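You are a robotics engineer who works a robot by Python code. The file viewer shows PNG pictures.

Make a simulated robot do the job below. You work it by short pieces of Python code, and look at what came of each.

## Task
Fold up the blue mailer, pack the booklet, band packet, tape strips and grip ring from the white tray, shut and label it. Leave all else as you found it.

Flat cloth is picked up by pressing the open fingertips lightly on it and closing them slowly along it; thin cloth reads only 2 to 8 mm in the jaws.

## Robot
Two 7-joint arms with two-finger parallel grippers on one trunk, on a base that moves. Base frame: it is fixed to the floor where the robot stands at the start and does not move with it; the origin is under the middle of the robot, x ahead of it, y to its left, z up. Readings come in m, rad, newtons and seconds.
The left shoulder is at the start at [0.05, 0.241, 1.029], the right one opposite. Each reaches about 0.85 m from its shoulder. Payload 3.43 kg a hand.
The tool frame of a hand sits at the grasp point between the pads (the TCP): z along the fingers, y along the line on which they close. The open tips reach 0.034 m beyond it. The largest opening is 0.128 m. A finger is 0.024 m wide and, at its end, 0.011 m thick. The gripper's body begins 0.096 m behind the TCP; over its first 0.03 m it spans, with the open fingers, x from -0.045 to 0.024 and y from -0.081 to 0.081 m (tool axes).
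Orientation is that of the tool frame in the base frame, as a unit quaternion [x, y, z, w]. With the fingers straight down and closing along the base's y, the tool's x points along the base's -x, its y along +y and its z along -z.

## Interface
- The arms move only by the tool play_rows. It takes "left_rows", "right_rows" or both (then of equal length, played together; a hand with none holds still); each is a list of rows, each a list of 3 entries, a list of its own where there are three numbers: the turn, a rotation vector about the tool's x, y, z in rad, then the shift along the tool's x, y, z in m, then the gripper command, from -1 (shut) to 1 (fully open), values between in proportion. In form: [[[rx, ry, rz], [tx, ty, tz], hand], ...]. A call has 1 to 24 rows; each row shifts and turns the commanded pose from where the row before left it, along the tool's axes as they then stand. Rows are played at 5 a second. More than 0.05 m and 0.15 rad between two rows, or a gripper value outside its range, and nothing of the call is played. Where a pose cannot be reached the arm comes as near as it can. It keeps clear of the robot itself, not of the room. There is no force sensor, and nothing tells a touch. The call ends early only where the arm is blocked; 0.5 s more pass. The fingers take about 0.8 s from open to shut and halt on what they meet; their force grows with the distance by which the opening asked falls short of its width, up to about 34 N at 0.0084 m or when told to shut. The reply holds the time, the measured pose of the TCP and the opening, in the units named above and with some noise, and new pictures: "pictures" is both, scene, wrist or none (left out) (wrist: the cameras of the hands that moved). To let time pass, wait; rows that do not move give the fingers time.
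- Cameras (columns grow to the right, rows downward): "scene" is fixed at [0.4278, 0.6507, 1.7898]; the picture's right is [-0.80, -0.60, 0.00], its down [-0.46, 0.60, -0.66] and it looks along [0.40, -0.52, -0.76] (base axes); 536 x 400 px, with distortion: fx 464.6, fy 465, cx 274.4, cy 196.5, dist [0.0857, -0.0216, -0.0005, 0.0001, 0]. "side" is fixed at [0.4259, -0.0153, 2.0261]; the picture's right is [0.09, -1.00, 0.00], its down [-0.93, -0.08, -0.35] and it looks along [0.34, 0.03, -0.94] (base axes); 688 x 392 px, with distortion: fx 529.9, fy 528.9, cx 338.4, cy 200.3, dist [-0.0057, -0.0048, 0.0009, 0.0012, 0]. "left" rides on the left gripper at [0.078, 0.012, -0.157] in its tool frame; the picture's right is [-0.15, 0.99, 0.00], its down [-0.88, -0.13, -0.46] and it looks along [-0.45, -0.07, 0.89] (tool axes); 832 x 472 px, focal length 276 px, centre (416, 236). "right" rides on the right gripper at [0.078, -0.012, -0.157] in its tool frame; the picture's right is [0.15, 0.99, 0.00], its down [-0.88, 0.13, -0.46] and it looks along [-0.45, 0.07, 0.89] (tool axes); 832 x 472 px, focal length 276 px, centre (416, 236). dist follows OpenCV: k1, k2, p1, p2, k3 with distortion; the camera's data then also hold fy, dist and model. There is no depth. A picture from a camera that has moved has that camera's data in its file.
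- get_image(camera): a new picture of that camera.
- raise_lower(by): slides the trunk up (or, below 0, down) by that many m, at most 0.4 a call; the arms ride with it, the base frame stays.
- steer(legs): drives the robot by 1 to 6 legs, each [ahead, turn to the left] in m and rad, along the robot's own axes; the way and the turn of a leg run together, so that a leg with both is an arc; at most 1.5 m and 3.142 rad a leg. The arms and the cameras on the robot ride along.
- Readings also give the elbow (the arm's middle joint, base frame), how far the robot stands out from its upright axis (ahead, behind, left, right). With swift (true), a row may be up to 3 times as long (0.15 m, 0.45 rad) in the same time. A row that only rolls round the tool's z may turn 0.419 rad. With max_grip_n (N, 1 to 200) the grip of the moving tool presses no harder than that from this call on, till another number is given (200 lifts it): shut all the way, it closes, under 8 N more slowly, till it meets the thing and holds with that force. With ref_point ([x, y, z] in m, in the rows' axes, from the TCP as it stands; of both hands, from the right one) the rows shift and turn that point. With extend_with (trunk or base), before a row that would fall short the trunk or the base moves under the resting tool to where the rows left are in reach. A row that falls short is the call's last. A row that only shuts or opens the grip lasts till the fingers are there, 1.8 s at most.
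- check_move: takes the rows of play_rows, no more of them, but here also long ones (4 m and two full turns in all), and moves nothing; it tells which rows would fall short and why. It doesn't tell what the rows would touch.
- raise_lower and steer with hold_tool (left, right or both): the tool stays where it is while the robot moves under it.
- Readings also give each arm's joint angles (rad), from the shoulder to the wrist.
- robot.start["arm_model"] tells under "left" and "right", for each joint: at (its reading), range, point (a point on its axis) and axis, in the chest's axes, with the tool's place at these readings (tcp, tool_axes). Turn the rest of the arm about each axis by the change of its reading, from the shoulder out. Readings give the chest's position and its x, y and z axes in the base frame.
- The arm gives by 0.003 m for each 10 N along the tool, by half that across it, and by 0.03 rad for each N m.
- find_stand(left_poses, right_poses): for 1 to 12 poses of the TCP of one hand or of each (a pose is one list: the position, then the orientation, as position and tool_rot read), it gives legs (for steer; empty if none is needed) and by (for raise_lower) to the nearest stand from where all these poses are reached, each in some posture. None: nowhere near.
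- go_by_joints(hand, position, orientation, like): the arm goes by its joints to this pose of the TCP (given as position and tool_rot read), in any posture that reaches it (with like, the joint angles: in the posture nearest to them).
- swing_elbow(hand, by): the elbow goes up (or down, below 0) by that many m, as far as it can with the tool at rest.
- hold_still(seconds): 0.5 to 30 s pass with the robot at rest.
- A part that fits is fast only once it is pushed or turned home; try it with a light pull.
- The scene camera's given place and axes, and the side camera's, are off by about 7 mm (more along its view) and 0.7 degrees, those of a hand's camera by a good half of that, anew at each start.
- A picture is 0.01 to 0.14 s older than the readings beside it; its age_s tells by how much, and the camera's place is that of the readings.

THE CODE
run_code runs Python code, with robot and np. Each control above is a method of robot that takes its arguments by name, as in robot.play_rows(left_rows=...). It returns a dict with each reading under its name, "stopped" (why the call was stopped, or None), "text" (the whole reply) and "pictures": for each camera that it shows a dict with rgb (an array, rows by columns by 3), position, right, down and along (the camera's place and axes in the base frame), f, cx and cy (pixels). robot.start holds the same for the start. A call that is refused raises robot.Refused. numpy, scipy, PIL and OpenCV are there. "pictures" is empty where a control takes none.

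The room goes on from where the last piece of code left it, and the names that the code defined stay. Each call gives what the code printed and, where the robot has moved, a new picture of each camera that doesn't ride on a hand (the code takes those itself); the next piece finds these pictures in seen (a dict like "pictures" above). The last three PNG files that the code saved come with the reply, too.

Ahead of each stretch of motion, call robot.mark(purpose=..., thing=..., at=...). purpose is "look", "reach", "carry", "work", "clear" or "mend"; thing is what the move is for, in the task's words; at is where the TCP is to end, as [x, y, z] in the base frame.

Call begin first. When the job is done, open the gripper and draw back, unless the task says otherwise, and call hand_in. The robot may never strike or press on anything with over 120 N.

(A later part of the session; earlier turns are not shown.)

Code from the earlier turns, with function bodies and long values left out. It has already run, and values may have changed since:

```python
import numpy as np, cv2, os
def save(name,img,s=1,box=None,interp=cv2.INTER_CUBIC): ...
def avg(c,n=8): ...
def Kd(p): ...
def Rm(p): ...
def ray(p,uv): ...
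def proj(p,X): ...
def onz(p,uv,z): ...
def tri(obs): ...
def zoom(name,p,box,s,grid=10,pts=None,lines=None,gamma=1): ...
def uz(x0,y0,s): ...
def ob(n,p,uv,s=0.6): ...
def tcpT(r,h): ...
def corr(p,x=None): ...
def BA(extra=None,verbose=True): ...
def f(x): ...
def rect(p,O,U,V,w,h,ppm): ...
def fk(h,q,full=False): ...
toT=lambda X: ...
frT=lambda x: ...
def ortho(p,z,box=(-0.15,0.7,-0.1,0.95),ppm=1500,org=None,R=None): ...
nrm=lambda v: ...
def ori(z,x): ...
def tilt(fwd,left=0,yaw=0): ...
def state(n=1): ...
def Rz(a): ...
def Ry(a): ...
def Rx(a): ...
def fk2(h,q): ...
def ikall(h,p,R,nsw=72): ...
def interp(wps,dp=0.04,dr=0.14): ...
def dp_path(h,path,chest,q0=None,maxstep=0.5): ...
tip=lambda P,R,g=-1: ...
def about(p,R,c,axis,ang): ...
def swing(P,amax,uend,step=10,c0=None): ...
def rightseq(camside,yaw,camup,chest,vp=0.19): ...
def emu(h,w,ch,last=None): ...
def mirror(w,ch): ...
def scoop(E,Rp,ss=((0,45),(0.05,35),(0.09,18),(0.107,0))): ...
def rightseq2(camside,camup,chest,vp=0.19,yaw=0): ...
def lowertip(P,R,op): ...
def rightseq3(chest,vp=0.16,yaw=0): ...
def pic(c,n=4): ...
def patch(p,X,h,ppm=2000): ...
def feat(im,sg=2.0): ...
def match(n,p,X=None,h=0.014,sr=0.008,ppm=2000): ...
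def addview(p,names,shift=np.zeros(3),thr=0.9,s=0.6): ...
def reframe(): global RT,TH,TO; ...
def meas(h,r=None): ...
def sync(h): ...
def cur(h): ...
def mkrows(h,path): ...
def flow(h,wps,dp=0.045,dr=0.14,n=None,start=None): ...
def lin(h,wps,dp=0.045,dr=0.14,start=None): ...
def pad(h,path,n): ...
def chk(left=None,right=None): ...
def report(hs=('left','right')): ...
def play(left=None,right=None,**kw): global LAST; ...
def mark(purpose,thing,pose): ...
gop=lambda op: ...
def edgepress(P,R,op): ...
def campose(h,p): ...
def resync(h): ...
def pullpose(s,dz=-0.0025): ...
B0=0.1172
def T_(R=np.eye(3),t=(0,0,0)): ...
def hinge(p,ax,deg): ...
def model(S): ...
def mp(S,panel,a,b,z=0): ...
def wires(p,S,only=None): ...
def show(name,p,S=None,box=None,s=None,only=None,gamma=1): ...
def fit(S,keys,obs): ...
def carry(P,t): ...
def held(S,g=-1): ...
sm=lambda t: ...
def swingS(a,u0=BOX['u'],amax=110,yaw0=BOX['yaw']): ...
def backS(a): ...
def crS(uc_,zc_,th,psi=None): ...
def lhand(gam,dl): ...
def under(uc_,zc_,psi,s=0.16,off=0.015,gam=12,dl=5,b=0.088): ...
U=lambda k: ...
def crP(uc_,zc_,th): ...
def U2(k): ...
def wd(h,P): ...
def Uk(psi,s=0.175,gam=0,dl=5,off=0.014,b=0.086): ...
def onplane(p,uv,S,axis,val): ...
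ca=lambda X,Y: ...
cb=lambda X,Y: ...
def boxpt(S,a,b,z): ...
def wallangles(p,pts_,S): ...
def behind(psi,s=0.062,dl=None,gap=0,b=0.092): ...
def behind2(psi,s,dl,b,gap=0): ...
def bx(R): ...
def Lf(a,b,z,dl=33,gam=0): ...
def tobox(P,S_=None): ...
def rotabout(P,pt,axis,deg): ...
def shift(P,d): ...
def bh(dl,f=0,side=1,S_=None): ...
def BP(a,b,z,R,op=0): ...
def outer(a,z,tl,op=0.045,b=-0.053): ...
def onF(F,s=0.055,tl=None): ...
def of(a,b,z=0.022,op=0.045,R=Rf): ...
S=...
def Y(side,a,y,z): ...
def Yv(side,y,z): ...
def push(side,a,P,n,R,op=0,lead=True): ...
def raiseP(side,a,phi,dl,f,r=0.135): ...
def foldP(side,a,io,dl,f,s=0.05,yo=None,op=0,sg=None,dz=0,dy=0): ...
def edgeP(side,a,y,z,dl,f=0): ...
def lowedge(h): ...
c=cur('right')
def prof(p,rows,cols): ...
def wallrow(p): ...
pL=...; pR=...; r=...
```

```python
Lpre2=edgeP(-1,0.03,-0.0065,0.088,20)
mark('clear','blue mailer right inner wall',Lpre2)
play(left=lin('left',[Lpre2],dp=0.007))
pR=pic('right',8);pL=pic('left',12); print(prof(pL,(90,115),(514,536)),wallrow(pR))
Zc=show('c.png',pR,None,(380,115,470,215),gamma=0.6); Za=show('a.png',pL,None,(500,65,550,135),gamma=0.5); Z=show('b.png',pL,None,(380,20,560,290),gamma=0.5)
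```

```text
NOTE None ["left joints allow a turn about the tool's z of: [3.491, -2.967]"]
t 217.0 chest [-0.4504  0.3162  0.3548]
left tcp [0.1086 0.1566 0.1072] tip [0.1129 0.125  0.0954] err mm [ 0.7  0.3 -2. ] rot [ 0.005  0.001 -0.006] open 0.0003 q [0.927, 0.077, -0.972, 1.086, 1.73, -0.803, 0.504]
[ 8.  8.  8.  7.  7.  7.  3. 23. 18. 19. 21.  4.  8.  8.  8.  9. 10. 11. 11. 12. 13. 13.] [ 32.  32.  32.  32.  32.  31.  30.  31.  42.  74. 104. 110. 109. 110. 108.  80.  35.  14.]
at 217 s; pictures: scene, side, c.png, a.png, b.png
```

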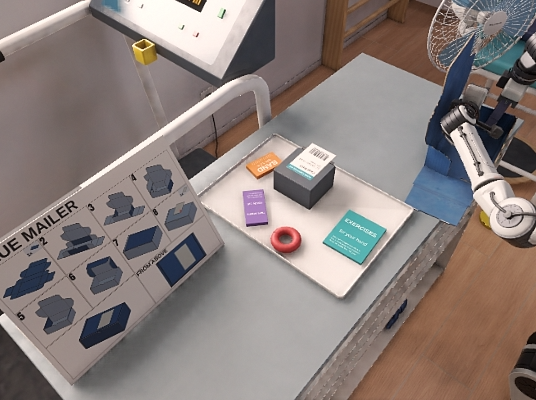

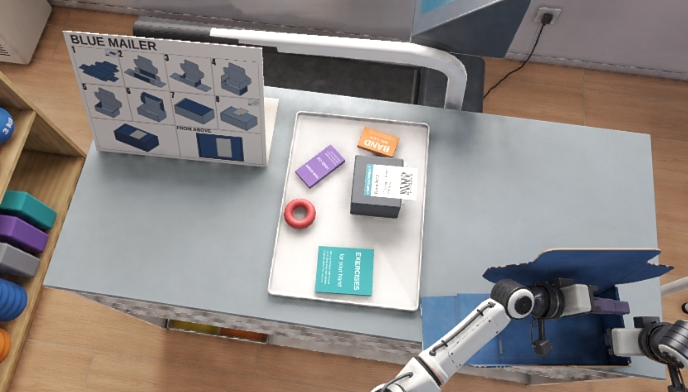

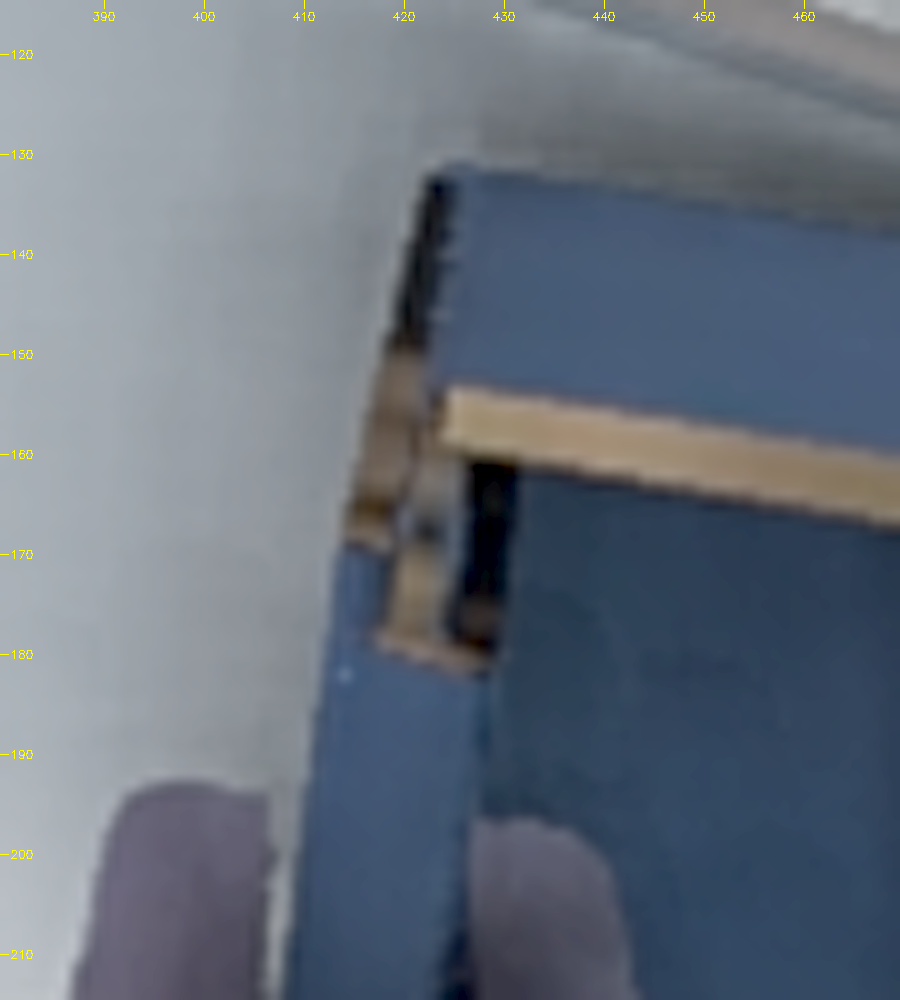

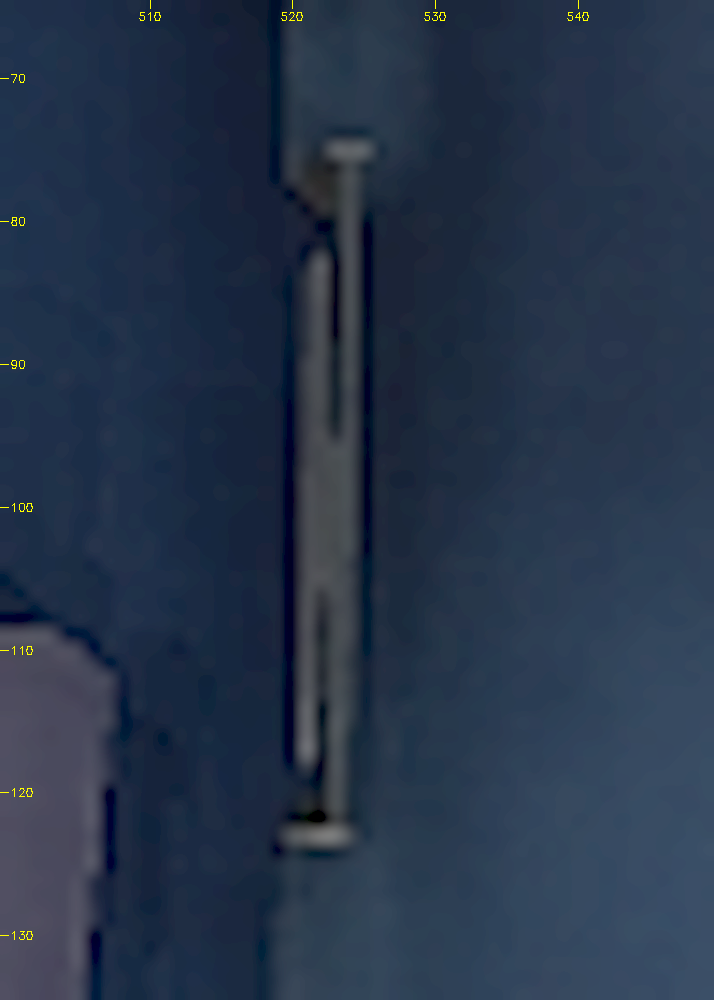

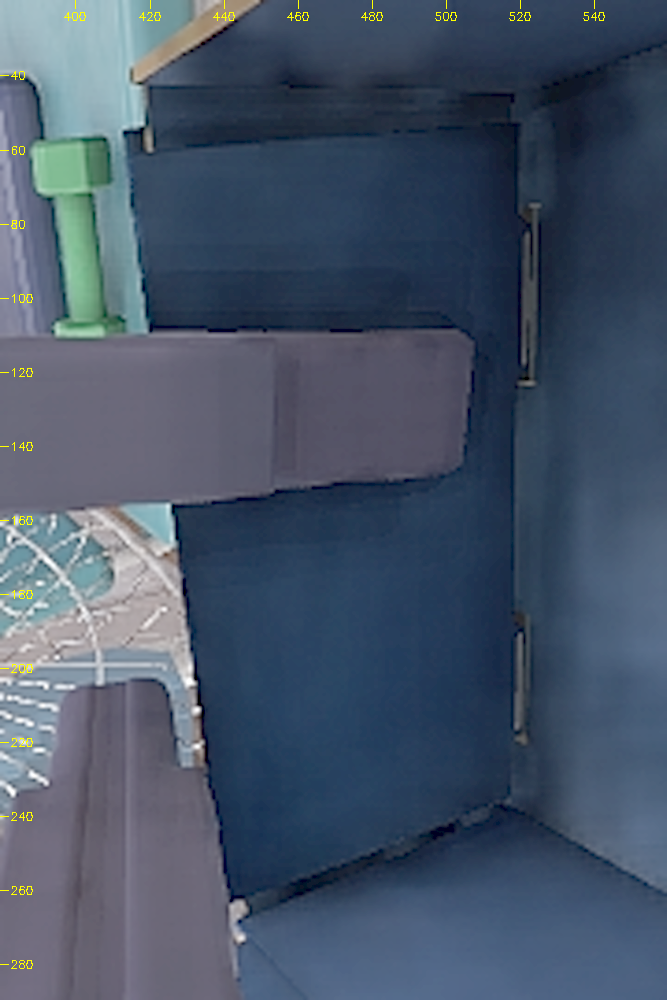

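```python
c=cur('right')
t=(c[0]+Yv(-1,-0.001,0),c[1],gop(0.020))
mark('clear','blue mailer right inner wall',t)
play(right=[t,t,t,t])
r=robot.hold_still(seconds=1); LAST=r; print(r['right_opening'])
pR=pic('right',8);pL=pic('left',12); print(prof(pL,(90,115),(514,536)),wallrow(pR))
Zc=show('c.png',pR,None,(370,115,480,300),gamma=0.6); Za=show('a.png',pL,None,(500,65,550,135),gamma=0.5); Z=show('b.png',pL,None,(380,20,560,290),gamma=0.5)
```

```text
NOTE None ["right joints allow a turn about the tool's z of: [2.443, -3.84]"]
t 218.7 chest [-0.4503  0.3161  0.3549]
right tcp [0.0563 0.1218 0.0598] tip [0.0612 0.1198 0.0262] err mm [ 0.9  2.4 -1. ] rot [0.    0.005 0.002] open 0.0203 q [1.087, 0.674, -1.124, 1.735, 1.065, -1.714, 0.792]
0.0203
[13. 14. 13. 12. 12. 11. 11. 11. 10. 10.  9.  4. 32. 34.  2. 15. 14. 16. 17. 17. 16. 15.] [ 30.  30.  30.  30.  30.  29.  29.  30.  43.  78. 105. 109. 108. 109. 109.  78.  32.  10.]
at 220 s; pictures: scene, side, c.png, a.png, b.png
```

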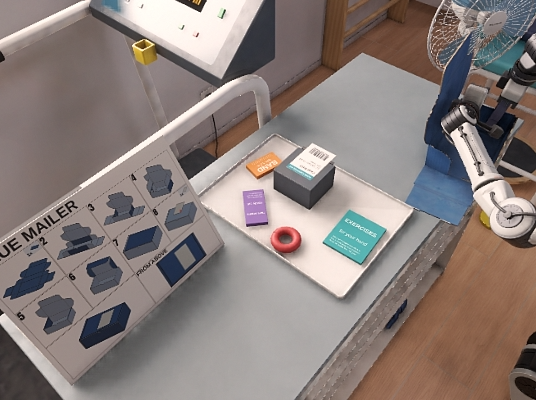

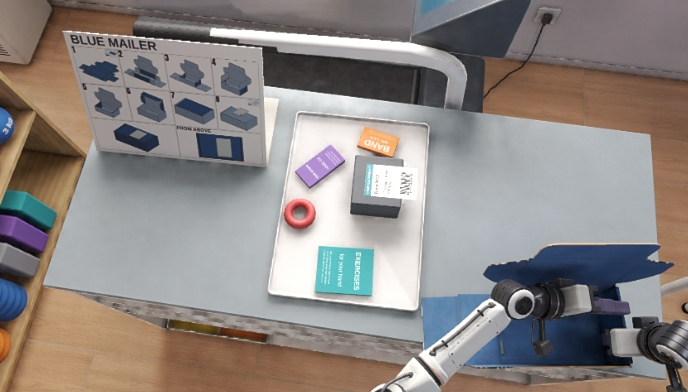

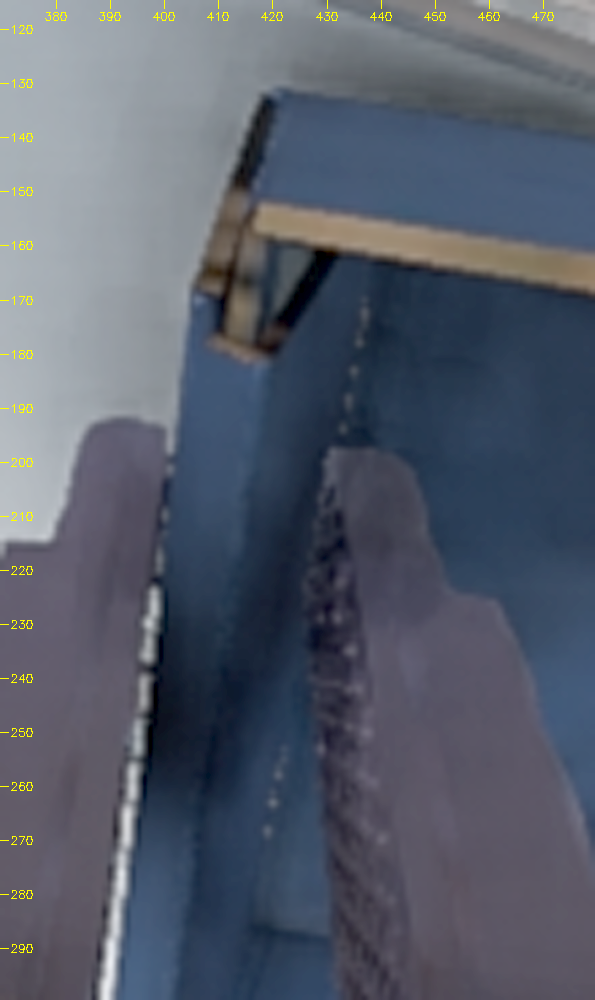

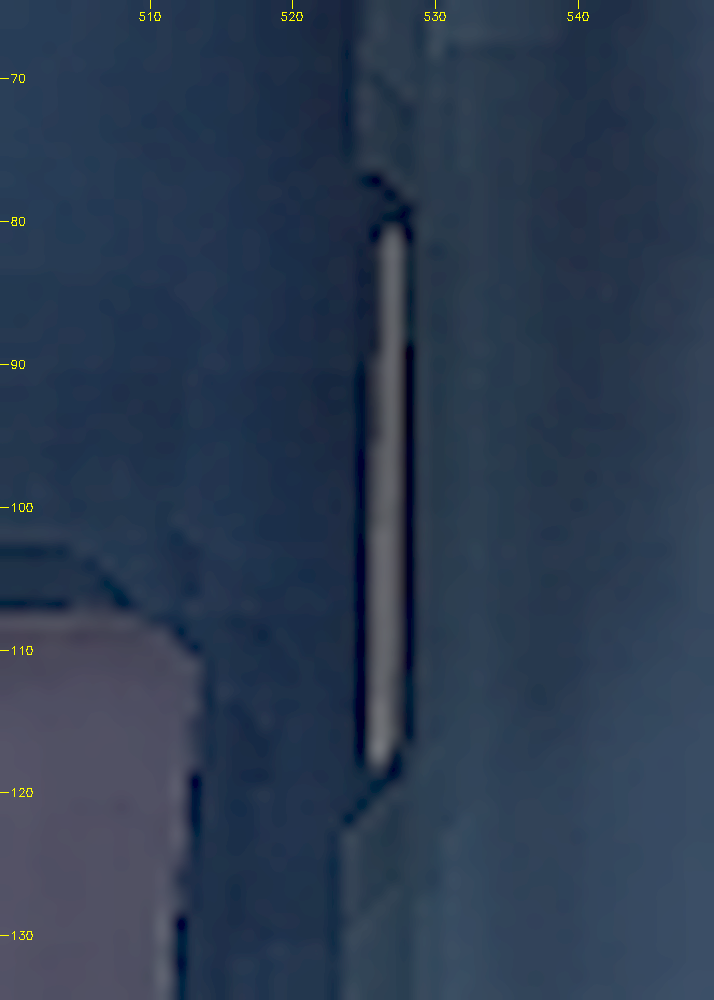

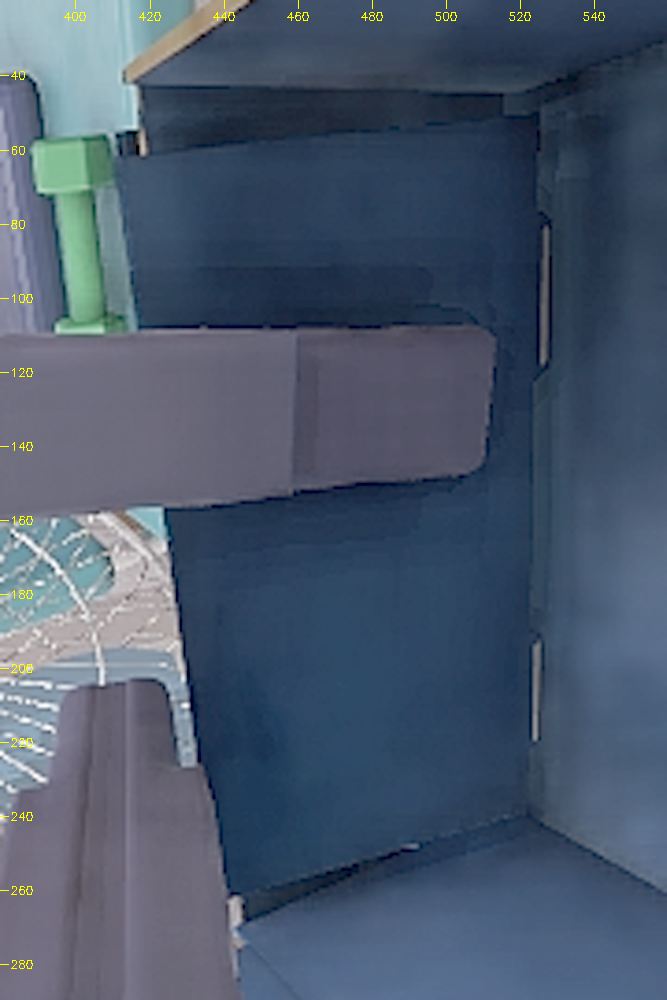

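```python
def endP(side,a,y,z,dl,f=0,off=0.003):
    "the far hand's end face on the point (y,z), off = how far below the hand's middle"
    R=bh(dl,f,-side); dn=R[:,1]*(1 if R[2,1]<0 else -1)
    return tip(Y(side,a,y,z)-off*dn,R,-1)
c=cur('right'); tc=c[0]+0.034*c[1][:,2]
Ropen=tip(tc+Yv(-1,-0.0062-0.003,0),bh(91,8,-1),gop(0.032))
La=endP(-1,0.035,-0.007,0.090,52)
pl=flow('left',[endP(-1,0.033,-0.008,0.099,36),La],dr=0.1)
pr=lin('right',[Ropen],dp=0.003)
if chk(left=pl+[endP(-1,0.035,-0.003,0.072,52)],right=pr):
    mark('mend','blue mailer right inner wall',La); play(left=pl,right=pr)
    r=robot.hold_still(seconds=0.6); LAST=r
    pR=pic('right',8);pL=pic('left',8); print(wallrow(pR))
    Zc=show('c.png',pR,None,(350,115,480,300),gamma=0.6); S.update(sR=64,iR=100,B=84); Z=show('b.png',pL,S,gamma=0.6); Za=show('a.png',pL,None,(360,30,520,290),gamma=0.5)
```

```text
check(7 rows): every row is in reach
NOTE None ["left joints allow a turn about the tool's z of: [3.84, -2.094]", "right joints allow a turn about the tool's z of: [2.443, -3.84]"]
t 221.6 chest [-0.4503  0.3161  0.3549]
left tcp [0.1137 0.1488 0.1163] tip [0.1168 0.128  0.0895] err mm [-0.3  0.3 -2.3] rot [-0.001 -0.006 -0.003] open 0.0003 q [1.297, -0.096, -1.222, 0.894, 1.478, -1.112, 0.967]
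right tcp [0.0547 0.1261 0.0594] tip [0.0594 0.1261 0.0257] err mm [ 0.4 -0.4 -1.5] rot [-0.001  0.004  0.006] open 0.0346 q [1.07, 0.684, -1.094, 1.733, 1.101, -1.679, 0.78]
[30. 30. 30. 31. 31. 32. 43. 72. 94. 98. 97. 98. 98. 74. 31. 12. 12. 12.]
at 222 s; pictures: scene, side, c.png, b.png, a.png
```

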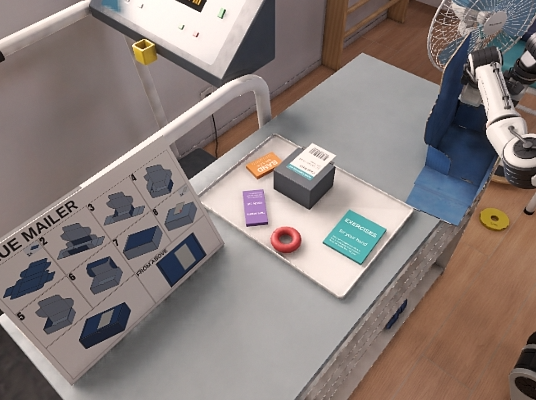

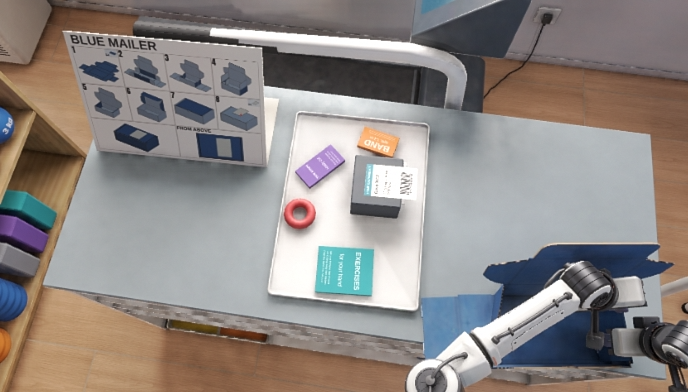

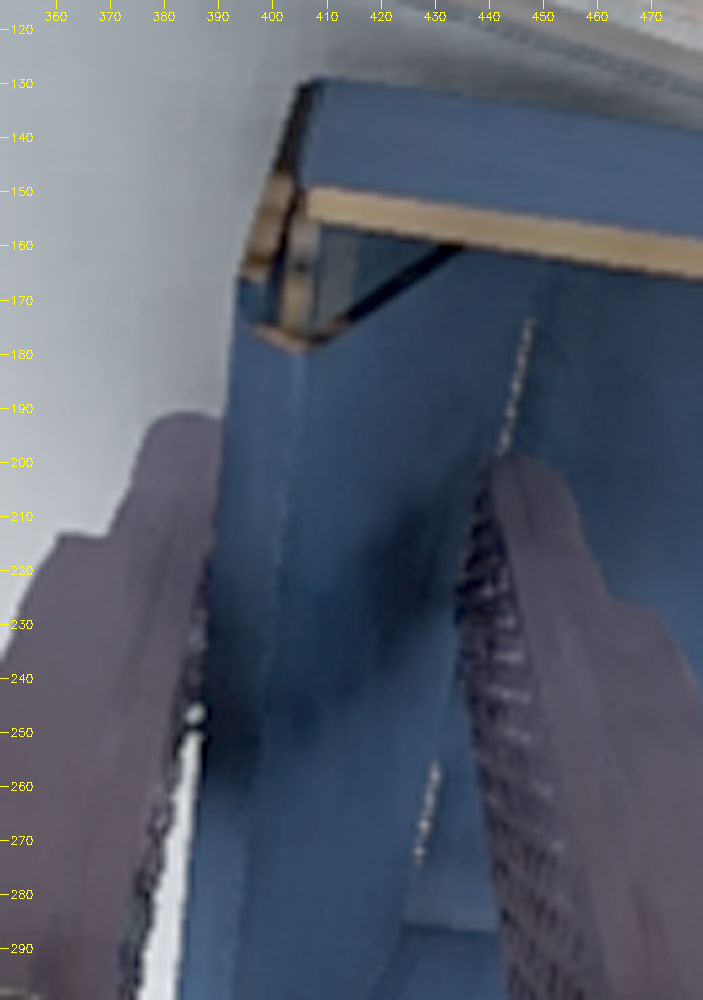

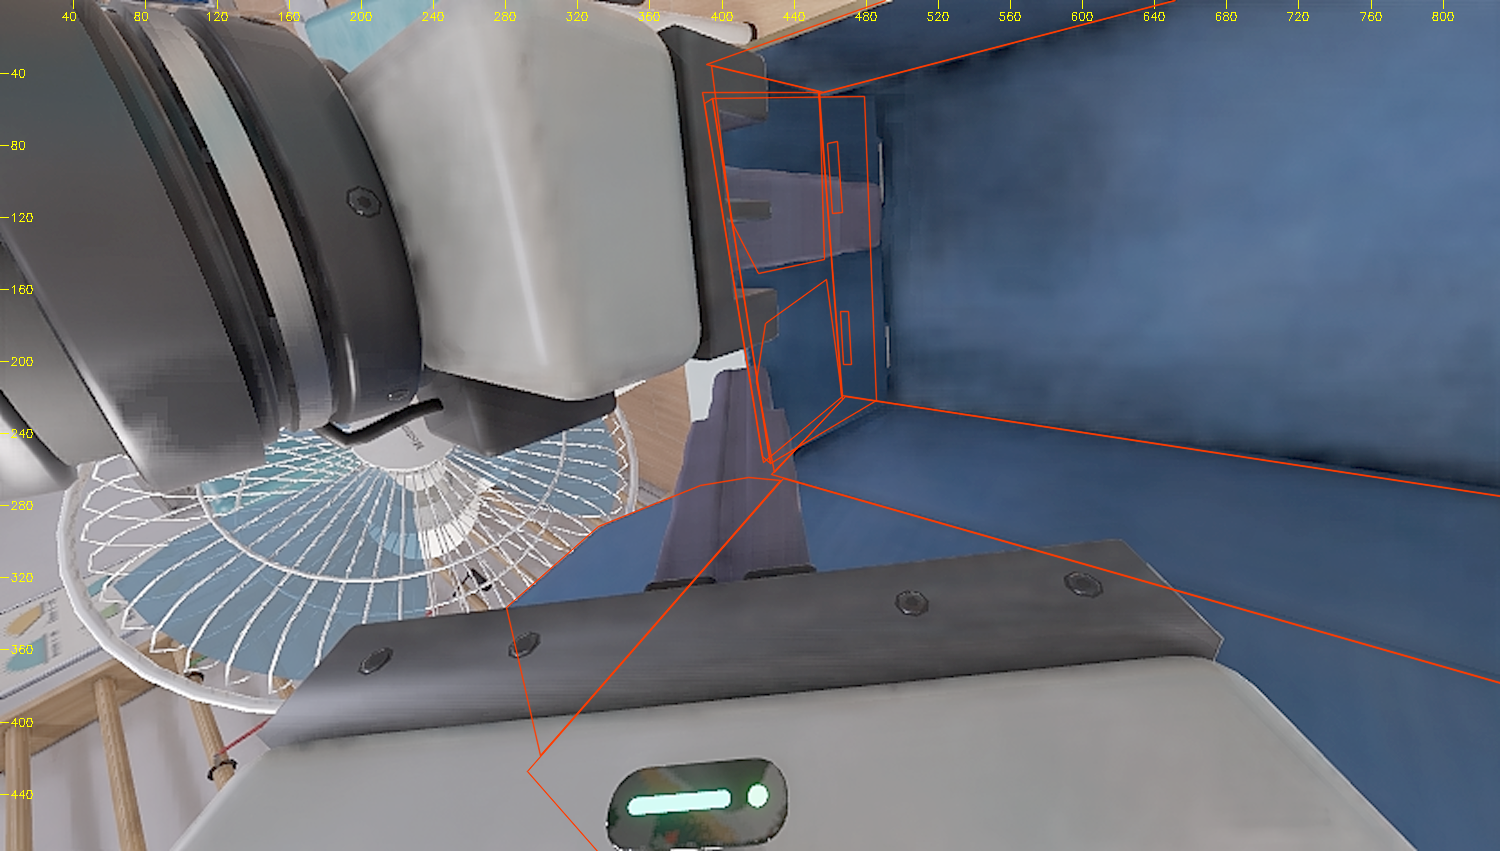

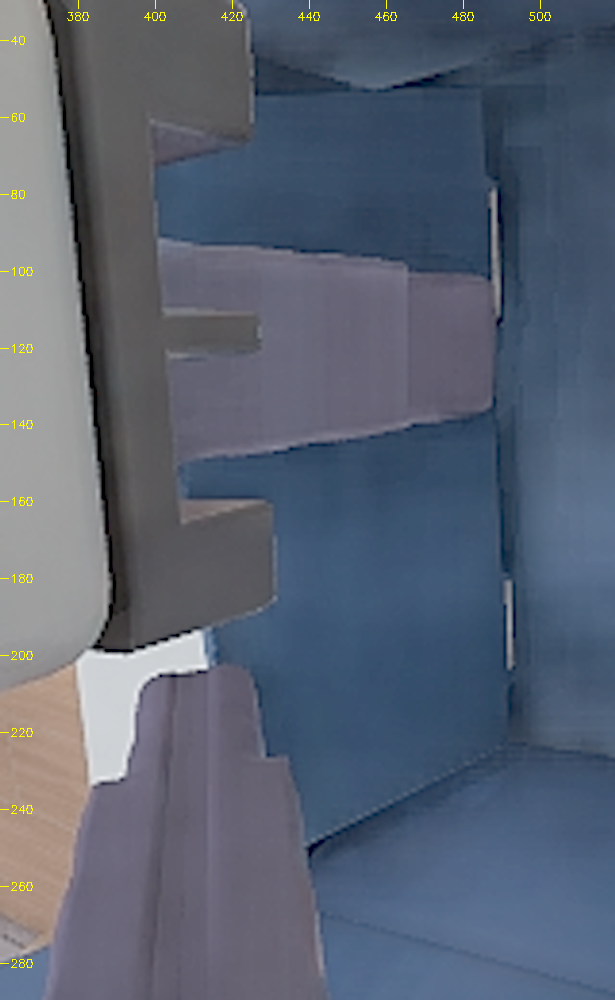

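```python
def endpt(h,off=0.003):
    p,R=meas(h); dn=R[:,1]*(1 if R[2,1]<0 else -1); t=tobox(p+0.034*R[:,2]+off*dn); return np.array([t[0],abs(t[1])-B0,t[2]]).round(4)
mark('mend','blue mailer right inner wall',endP(-1,0.035,-0.004,0.072,52))
ims=[pR['rgb'][135:205,380:450]]
for y,z in ((-0.007,0.084),(-0.0066,0.080),(-0.0057,0.076),(-0.0046,0.072)):
    play(left=[endP(-1,0.035,y,z,52)]); print((y,z),endpt('left')); pR=pic('right',4); ims.append(pR['rgb'][135:205,380:450]); print(wallrow(pR))
g=lambda im:(255*(im/255.)**0.6).astype(np.uint8)
save('c.png',g(np.vstack([np.hstack(ims[:3]),np.hstack(ims[3:]+[ims[0]*0])])),7)
pL=pic('left',8); Za=show('a.png',pL,None,(360,30,520,290),gamma=0.5)
```

```text
NOTE None ["left joints allow a turn about the tool's z of: [3.84, -2.094]"]
t 222.7 chest [-0.4503  0.3161  0.3549]
left tcp [0.1131 0.1489 0.1091] tip [0.1161 0.1282 0.0823] err mm [-0.9  0.5 -3.5] rot [-0.002 -0.001 -0.002] open 0.0003 q [1.285, -0.096, -1.223, 0.888, 1.475, -1.103, 0.958]
(-0.007, 0.084) [ 0.0342 -0.0075  0.0805]
[ 31.  31.  32.  32.  33.  34.  45.  75.  97. 100.  99. 100. 100.  76.  32.  12.  12.  12.]
NOTE None ["left joints allow a turn about the tool's z of: [3.84, -2.094]"]
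t 223.1 chest [-0.4505  0.3162  0.3549]
left tcp [0.1136 0.1499 0.1074] tip [0.1165 0.1291 0.0806] err mm [-0.5  1.8 -1.2] rot [-0.001 -0.001 -0.002] open 0.0003 q [1.279, -0.096, -1.223, 0.89, 1.473, -1.098, 0.956]
(-0.0066, 0.08) [ 0.0347 -0.0084  0.0788]
[ 31.  32.  32.  32.  32.  34.  44.  74.  96.  99.  98. 100.  99.  75.  31.  12.  12.  11.]
NOTE None ["left joints allow a turn about the tool's z of: [3.84, -2.094]"]
t 223.5 chest [-0.4509  0.3166  0.355 ]
left tcp [0.1135 0.1494 0.1069] tip [0.1167 0.1285 0.0803] err mm [-0.7  2.2  2.3] rot [-0.007 -0.007  0.002] open 0.0003 q [1.278, -0.098, -1.223, 0.888, 1.47, -1.093, 0.955]
(-0.0057, 0.076) [ 0.0348 -0.0077  0.0784]
[30. 30. 31. 31. 31. 32. 39. 62. 91. 96. 95. 96. 97. 83. 41. 14. 11. 11.]
NOTE None ["left joints allow a turn about the tool's z of: [3.84, -2.094]"]
t 224.2 chest [-0.4522  0.3165  0.356 ]
left tcp [0.1138 0.1482 0.1064] tip [0.1169 0.1272 0.0799] err mm [-0.6  2.1  5.8] rot [-0.011 -0.009 -0.002] open 0.0003 q [1.274, -0.098, -1.22, 0.885, 1.471, -1.089, 0.949]
(-0.0046, 0.072) [ 0.0349 -0.0064  0.078 ]
[30. 30. 30. 30. 31. 32. 33. 45. 72. 89. 91. 90. 91. 91. 66. 27. 11. 10.]
at 224 s; pictures: scene, side, c.png, a.png
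```

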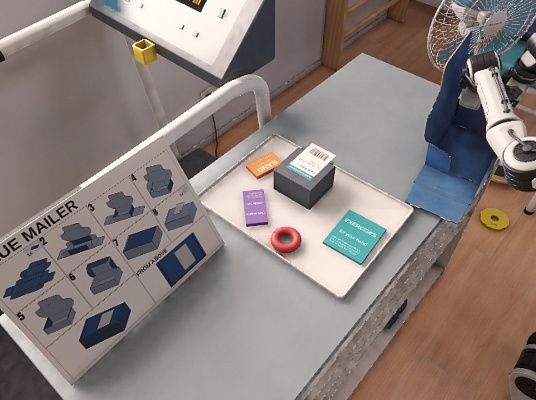

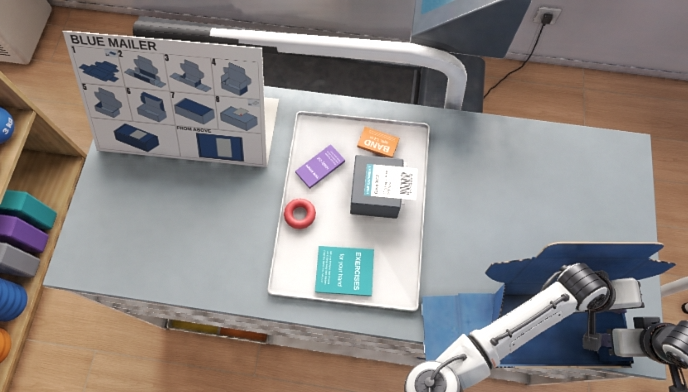

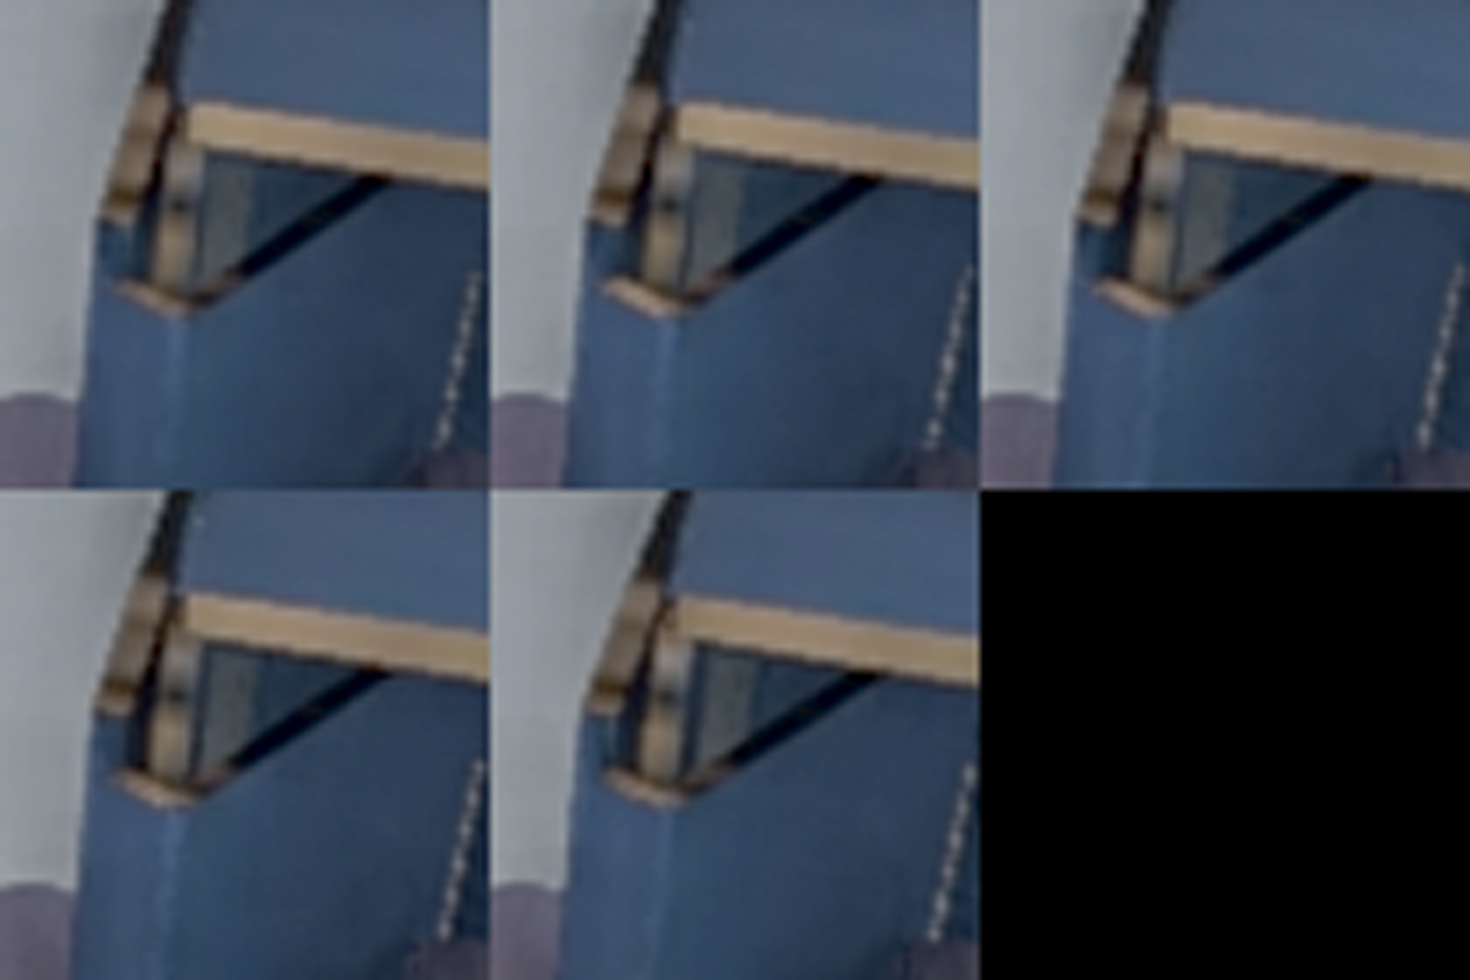

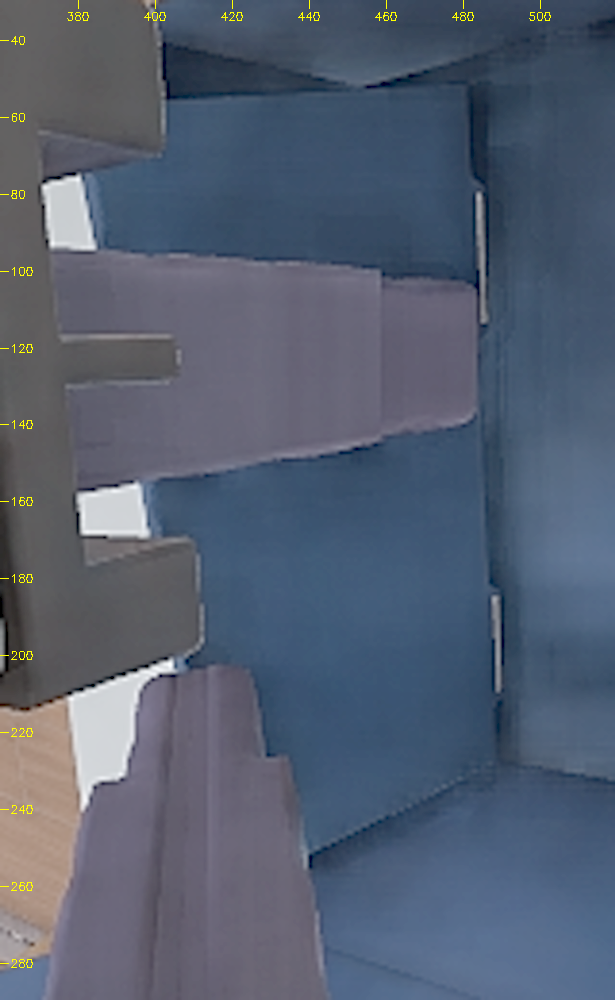

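```python
import inspect
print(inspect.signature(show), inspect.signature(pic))
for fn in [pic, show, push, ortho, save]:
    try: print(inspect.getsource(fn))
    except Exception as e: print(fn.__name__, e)
ps=pic('side',4); pc_=pic('scene',4); pL=pic('left',4); pR=pic('right',4)
from PIL import Image
Image.fromarray(ps['rgb'].astype(np.uint8)).resize((1376,784),Image.LANCZOS).save('a_side.png')
Image.fromarray(pc_['rgb'].astype(np.uint8)).resize((1340,1000),Image.LANCZOS).save('a_scene.png')
Image.fromarray(np.vstack([pL['rgb'],pR['rgb']]).astype(np.uint8)).resize((1248,1416),Image.LANCZOS).save('a_hands.png')
```

```text
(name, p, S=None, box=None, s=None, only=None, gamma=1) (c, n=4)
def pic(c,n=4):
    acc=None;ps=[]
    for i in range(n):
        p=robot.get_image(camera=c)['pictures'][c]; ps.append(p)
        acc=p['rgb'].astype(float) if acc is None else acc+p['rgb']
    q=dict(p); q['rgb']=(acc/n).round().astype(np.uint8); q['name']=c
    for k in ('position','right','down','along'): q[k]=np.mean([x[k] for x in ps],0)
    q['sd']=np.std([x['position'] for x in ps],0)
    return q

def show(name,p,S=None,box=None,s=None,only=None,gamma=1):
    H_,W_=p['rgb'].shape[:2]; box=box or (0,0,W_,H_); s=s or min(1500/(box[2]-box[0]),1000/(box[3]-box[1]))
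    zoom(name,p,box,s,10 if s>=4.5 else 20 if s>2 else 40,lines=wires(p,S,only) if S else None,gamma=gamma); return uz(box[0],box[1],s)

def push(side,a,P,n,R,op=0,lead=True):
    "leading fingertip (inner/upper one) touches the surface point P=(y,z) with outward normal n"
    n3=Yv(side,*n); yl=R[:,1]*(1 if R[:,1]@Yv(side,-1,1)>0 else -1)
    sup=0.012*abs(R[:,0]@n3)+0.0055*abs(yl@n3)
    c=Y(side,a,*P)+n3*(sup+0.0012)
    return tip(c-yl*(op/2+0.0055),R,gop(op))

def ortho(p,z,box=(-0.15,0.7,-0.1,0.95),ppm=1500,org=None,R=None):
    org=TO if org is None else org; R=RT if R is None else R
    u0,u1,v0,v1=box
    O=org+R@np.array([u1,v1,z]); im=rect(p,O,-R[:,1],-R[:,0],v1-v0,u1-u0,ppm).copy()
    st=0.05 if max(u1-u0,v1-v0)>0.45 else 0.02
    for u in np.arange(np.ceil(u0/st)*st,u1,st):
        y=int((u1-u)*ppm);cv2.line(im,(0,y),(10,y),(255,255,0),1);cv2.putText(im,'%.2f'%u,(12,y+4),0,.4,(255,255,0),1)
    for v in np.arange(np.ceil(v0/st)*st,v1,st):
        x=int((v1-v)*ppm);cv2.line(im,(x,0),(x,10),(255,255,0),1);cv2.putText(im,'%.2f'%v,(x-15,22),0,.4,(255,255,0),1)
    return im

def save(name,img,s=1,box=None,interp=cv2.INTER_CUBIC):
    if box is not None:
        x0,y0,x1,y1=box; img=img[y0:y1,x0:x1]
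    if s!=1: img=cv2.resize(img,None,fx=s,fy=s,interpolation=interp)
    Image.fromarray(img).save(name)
at 224 s; pictures: a_side.png, a_scene.png, a_hands.png
```

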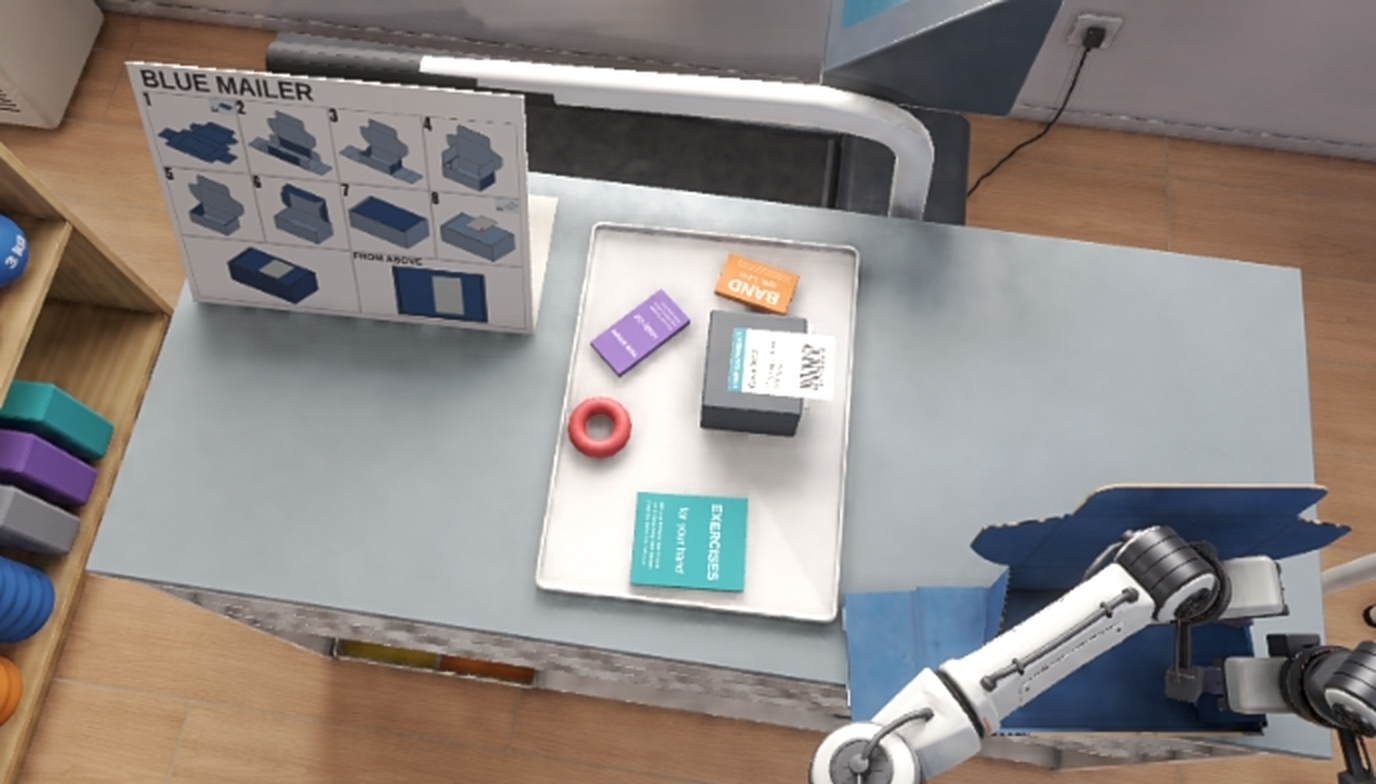

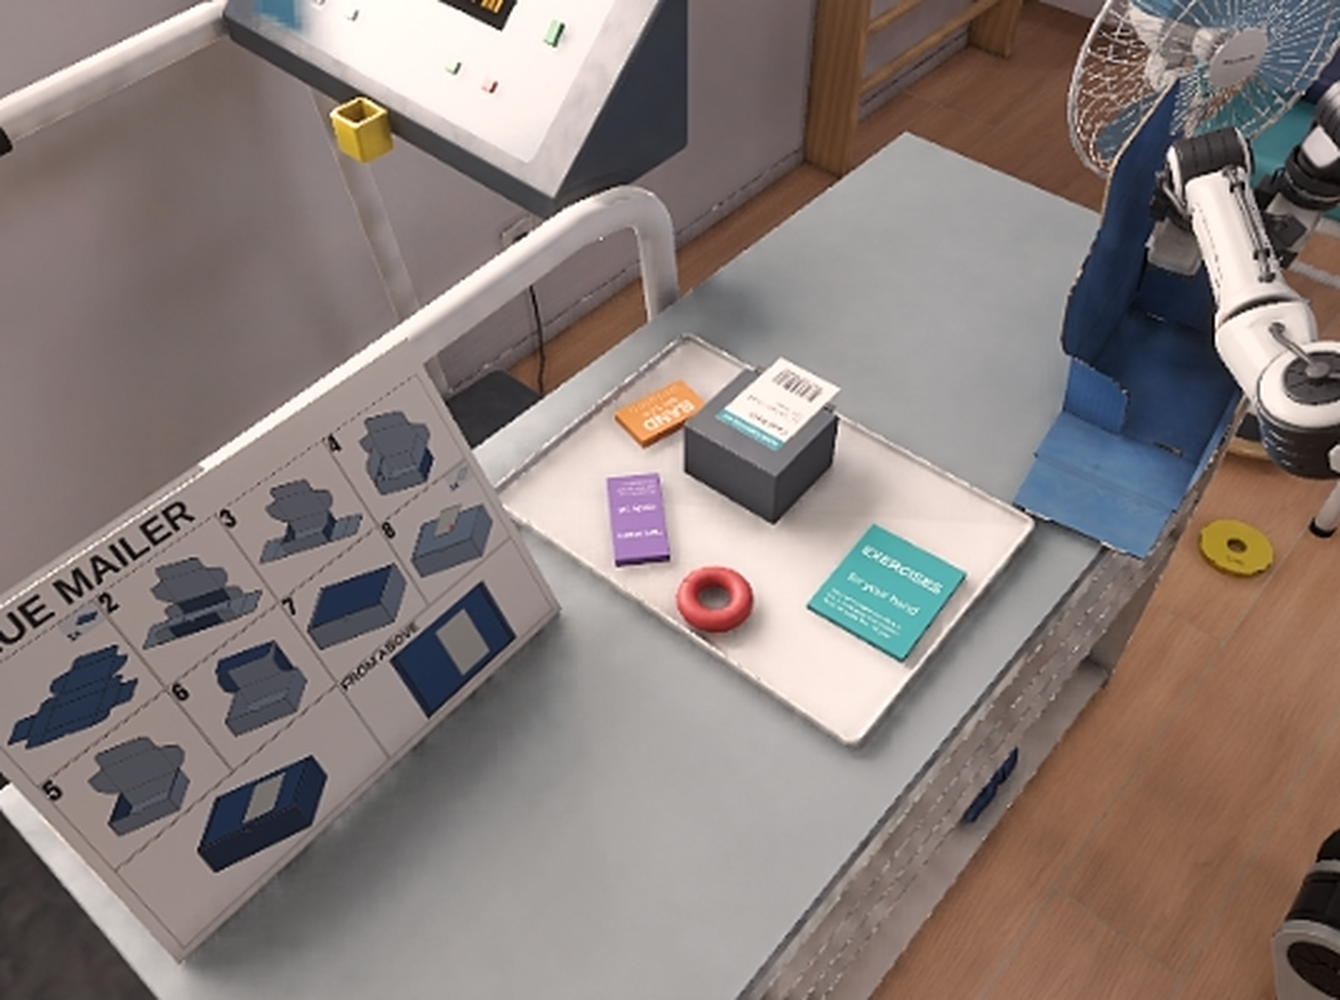

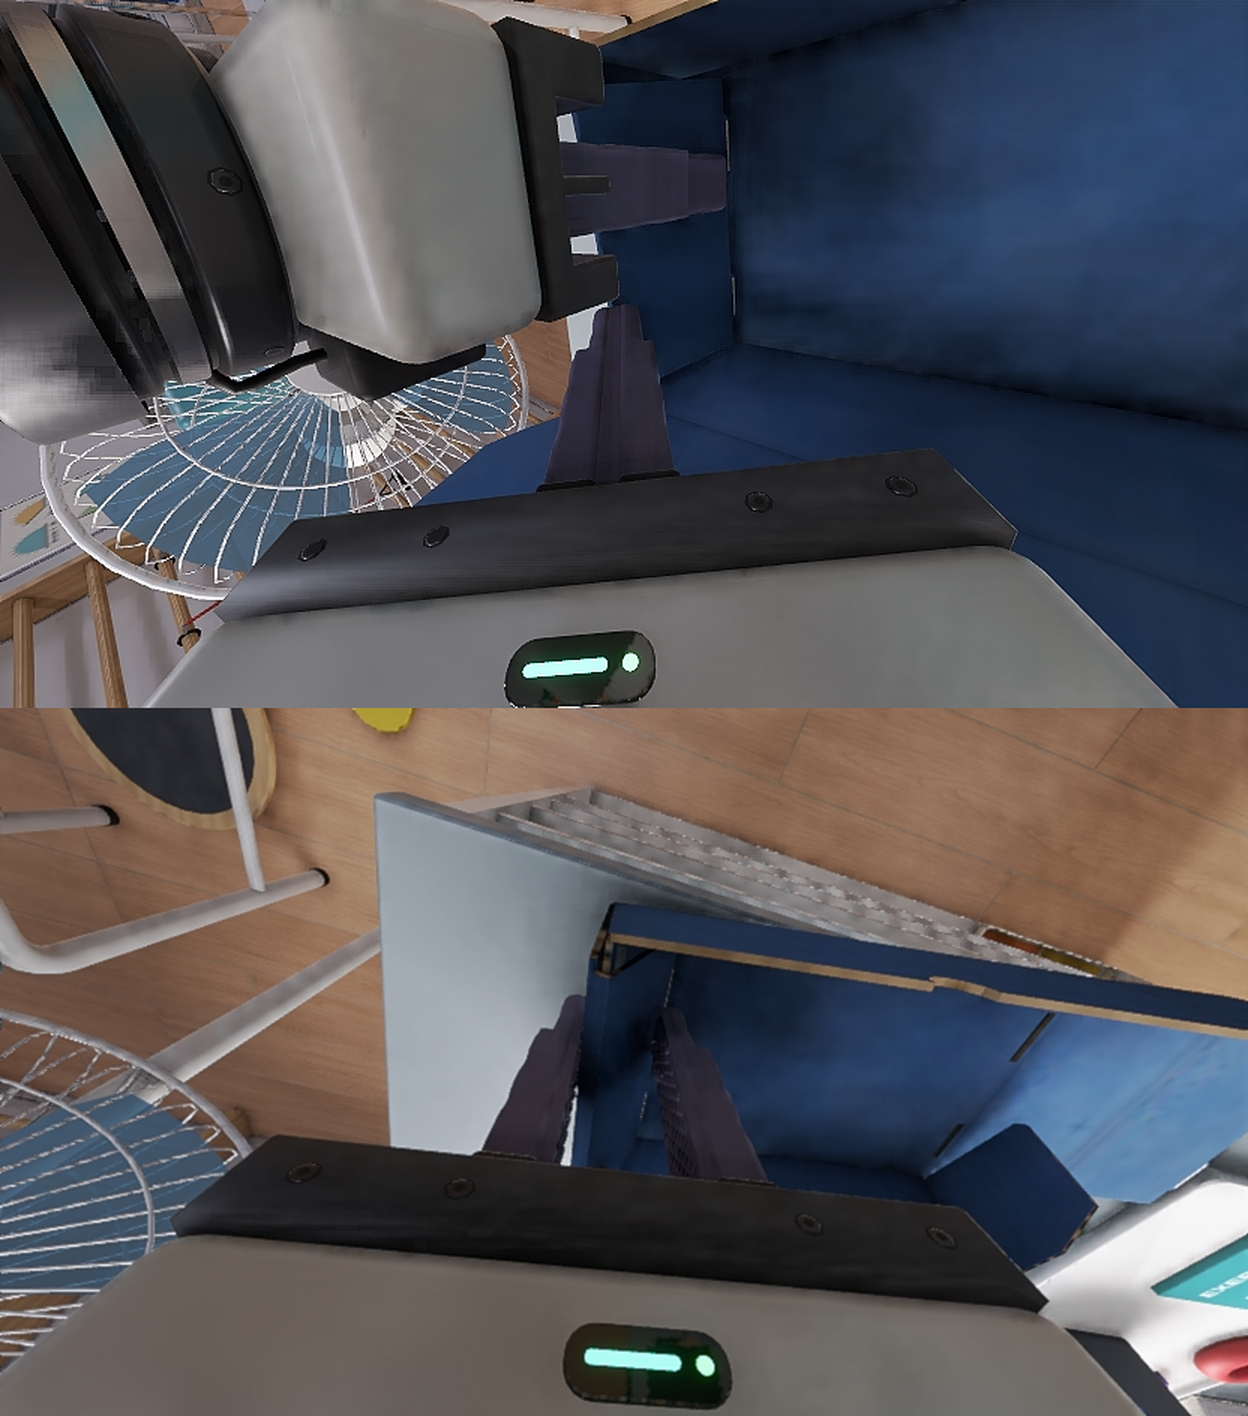

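```python
z1=show('z1.png',pR,None,(350,110,480,220),gamma=0.6)
z2=show('z2.png',pL,None,(360,0,540,260),gamma=0.55)
z3=show('z3.png',ps,S,(410,230,688,392),gamma=0.8)
print(meas('left'),meas('right'))
print(LAST['text'])
```

```text
(array([0.1138, 0.1482, 0.1064]), array([[-0.9903, -0.1037,  0.092 ],
       [-0.1384,  0.7735, -0.6184],
       [-0.007 , -0.6252, -0.7804]])) (array([0.0548, 0.1264, 0.0604]), array([[-0.9798, -0.1427,  0.1401],
       [-0.1438,  0.9896,  0.0025],
       [-0.139 , -0.0177, -0.9901]]))
time: 224.2
left_position: [0.6457, -0.5402, 0.9669]
left_tool_rot: [-0.035, 0.943, -0.331, 0.016]
left_opening: 0.0003
left_joint angles: [1.274, -0.098, -1.22, 0.885, 1.471, -1.089, 0.949]
left_elbow: [0.4464, -0.1607, 1.1355]
right_position: [0.5855, -0.5583, 0.9209]
right_tool_rot: [-0.041, 0.997, -0.006, 0.07]
right_opening: 0.0322
right_joint angles: [1.07, 0.686, -1.094, 1.73, 1.1, -1.677, 0.777]
right_elbow: [0.3484, -0.7716, 1.1034]
left joints allow a turn about the tool's z of: [3.84, -2.094]
trunk travel left (down, up): [-0.387, 0.014]
robot x, y, heading: [0.0945, -0.3416, -0.038]
stands out: [0.599, 0.28, 0.297, 0.495]
chest position: [0.0913, -0.337, 1.2165]
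chest axes: [[0.9992, -0.0409, 0.0011], [0.0409, 0.9992, -0.0006], [-0.0011, 0.0007, 1.0]]
at 224 s; pictures: z1.png, z2.png, z3.png
```

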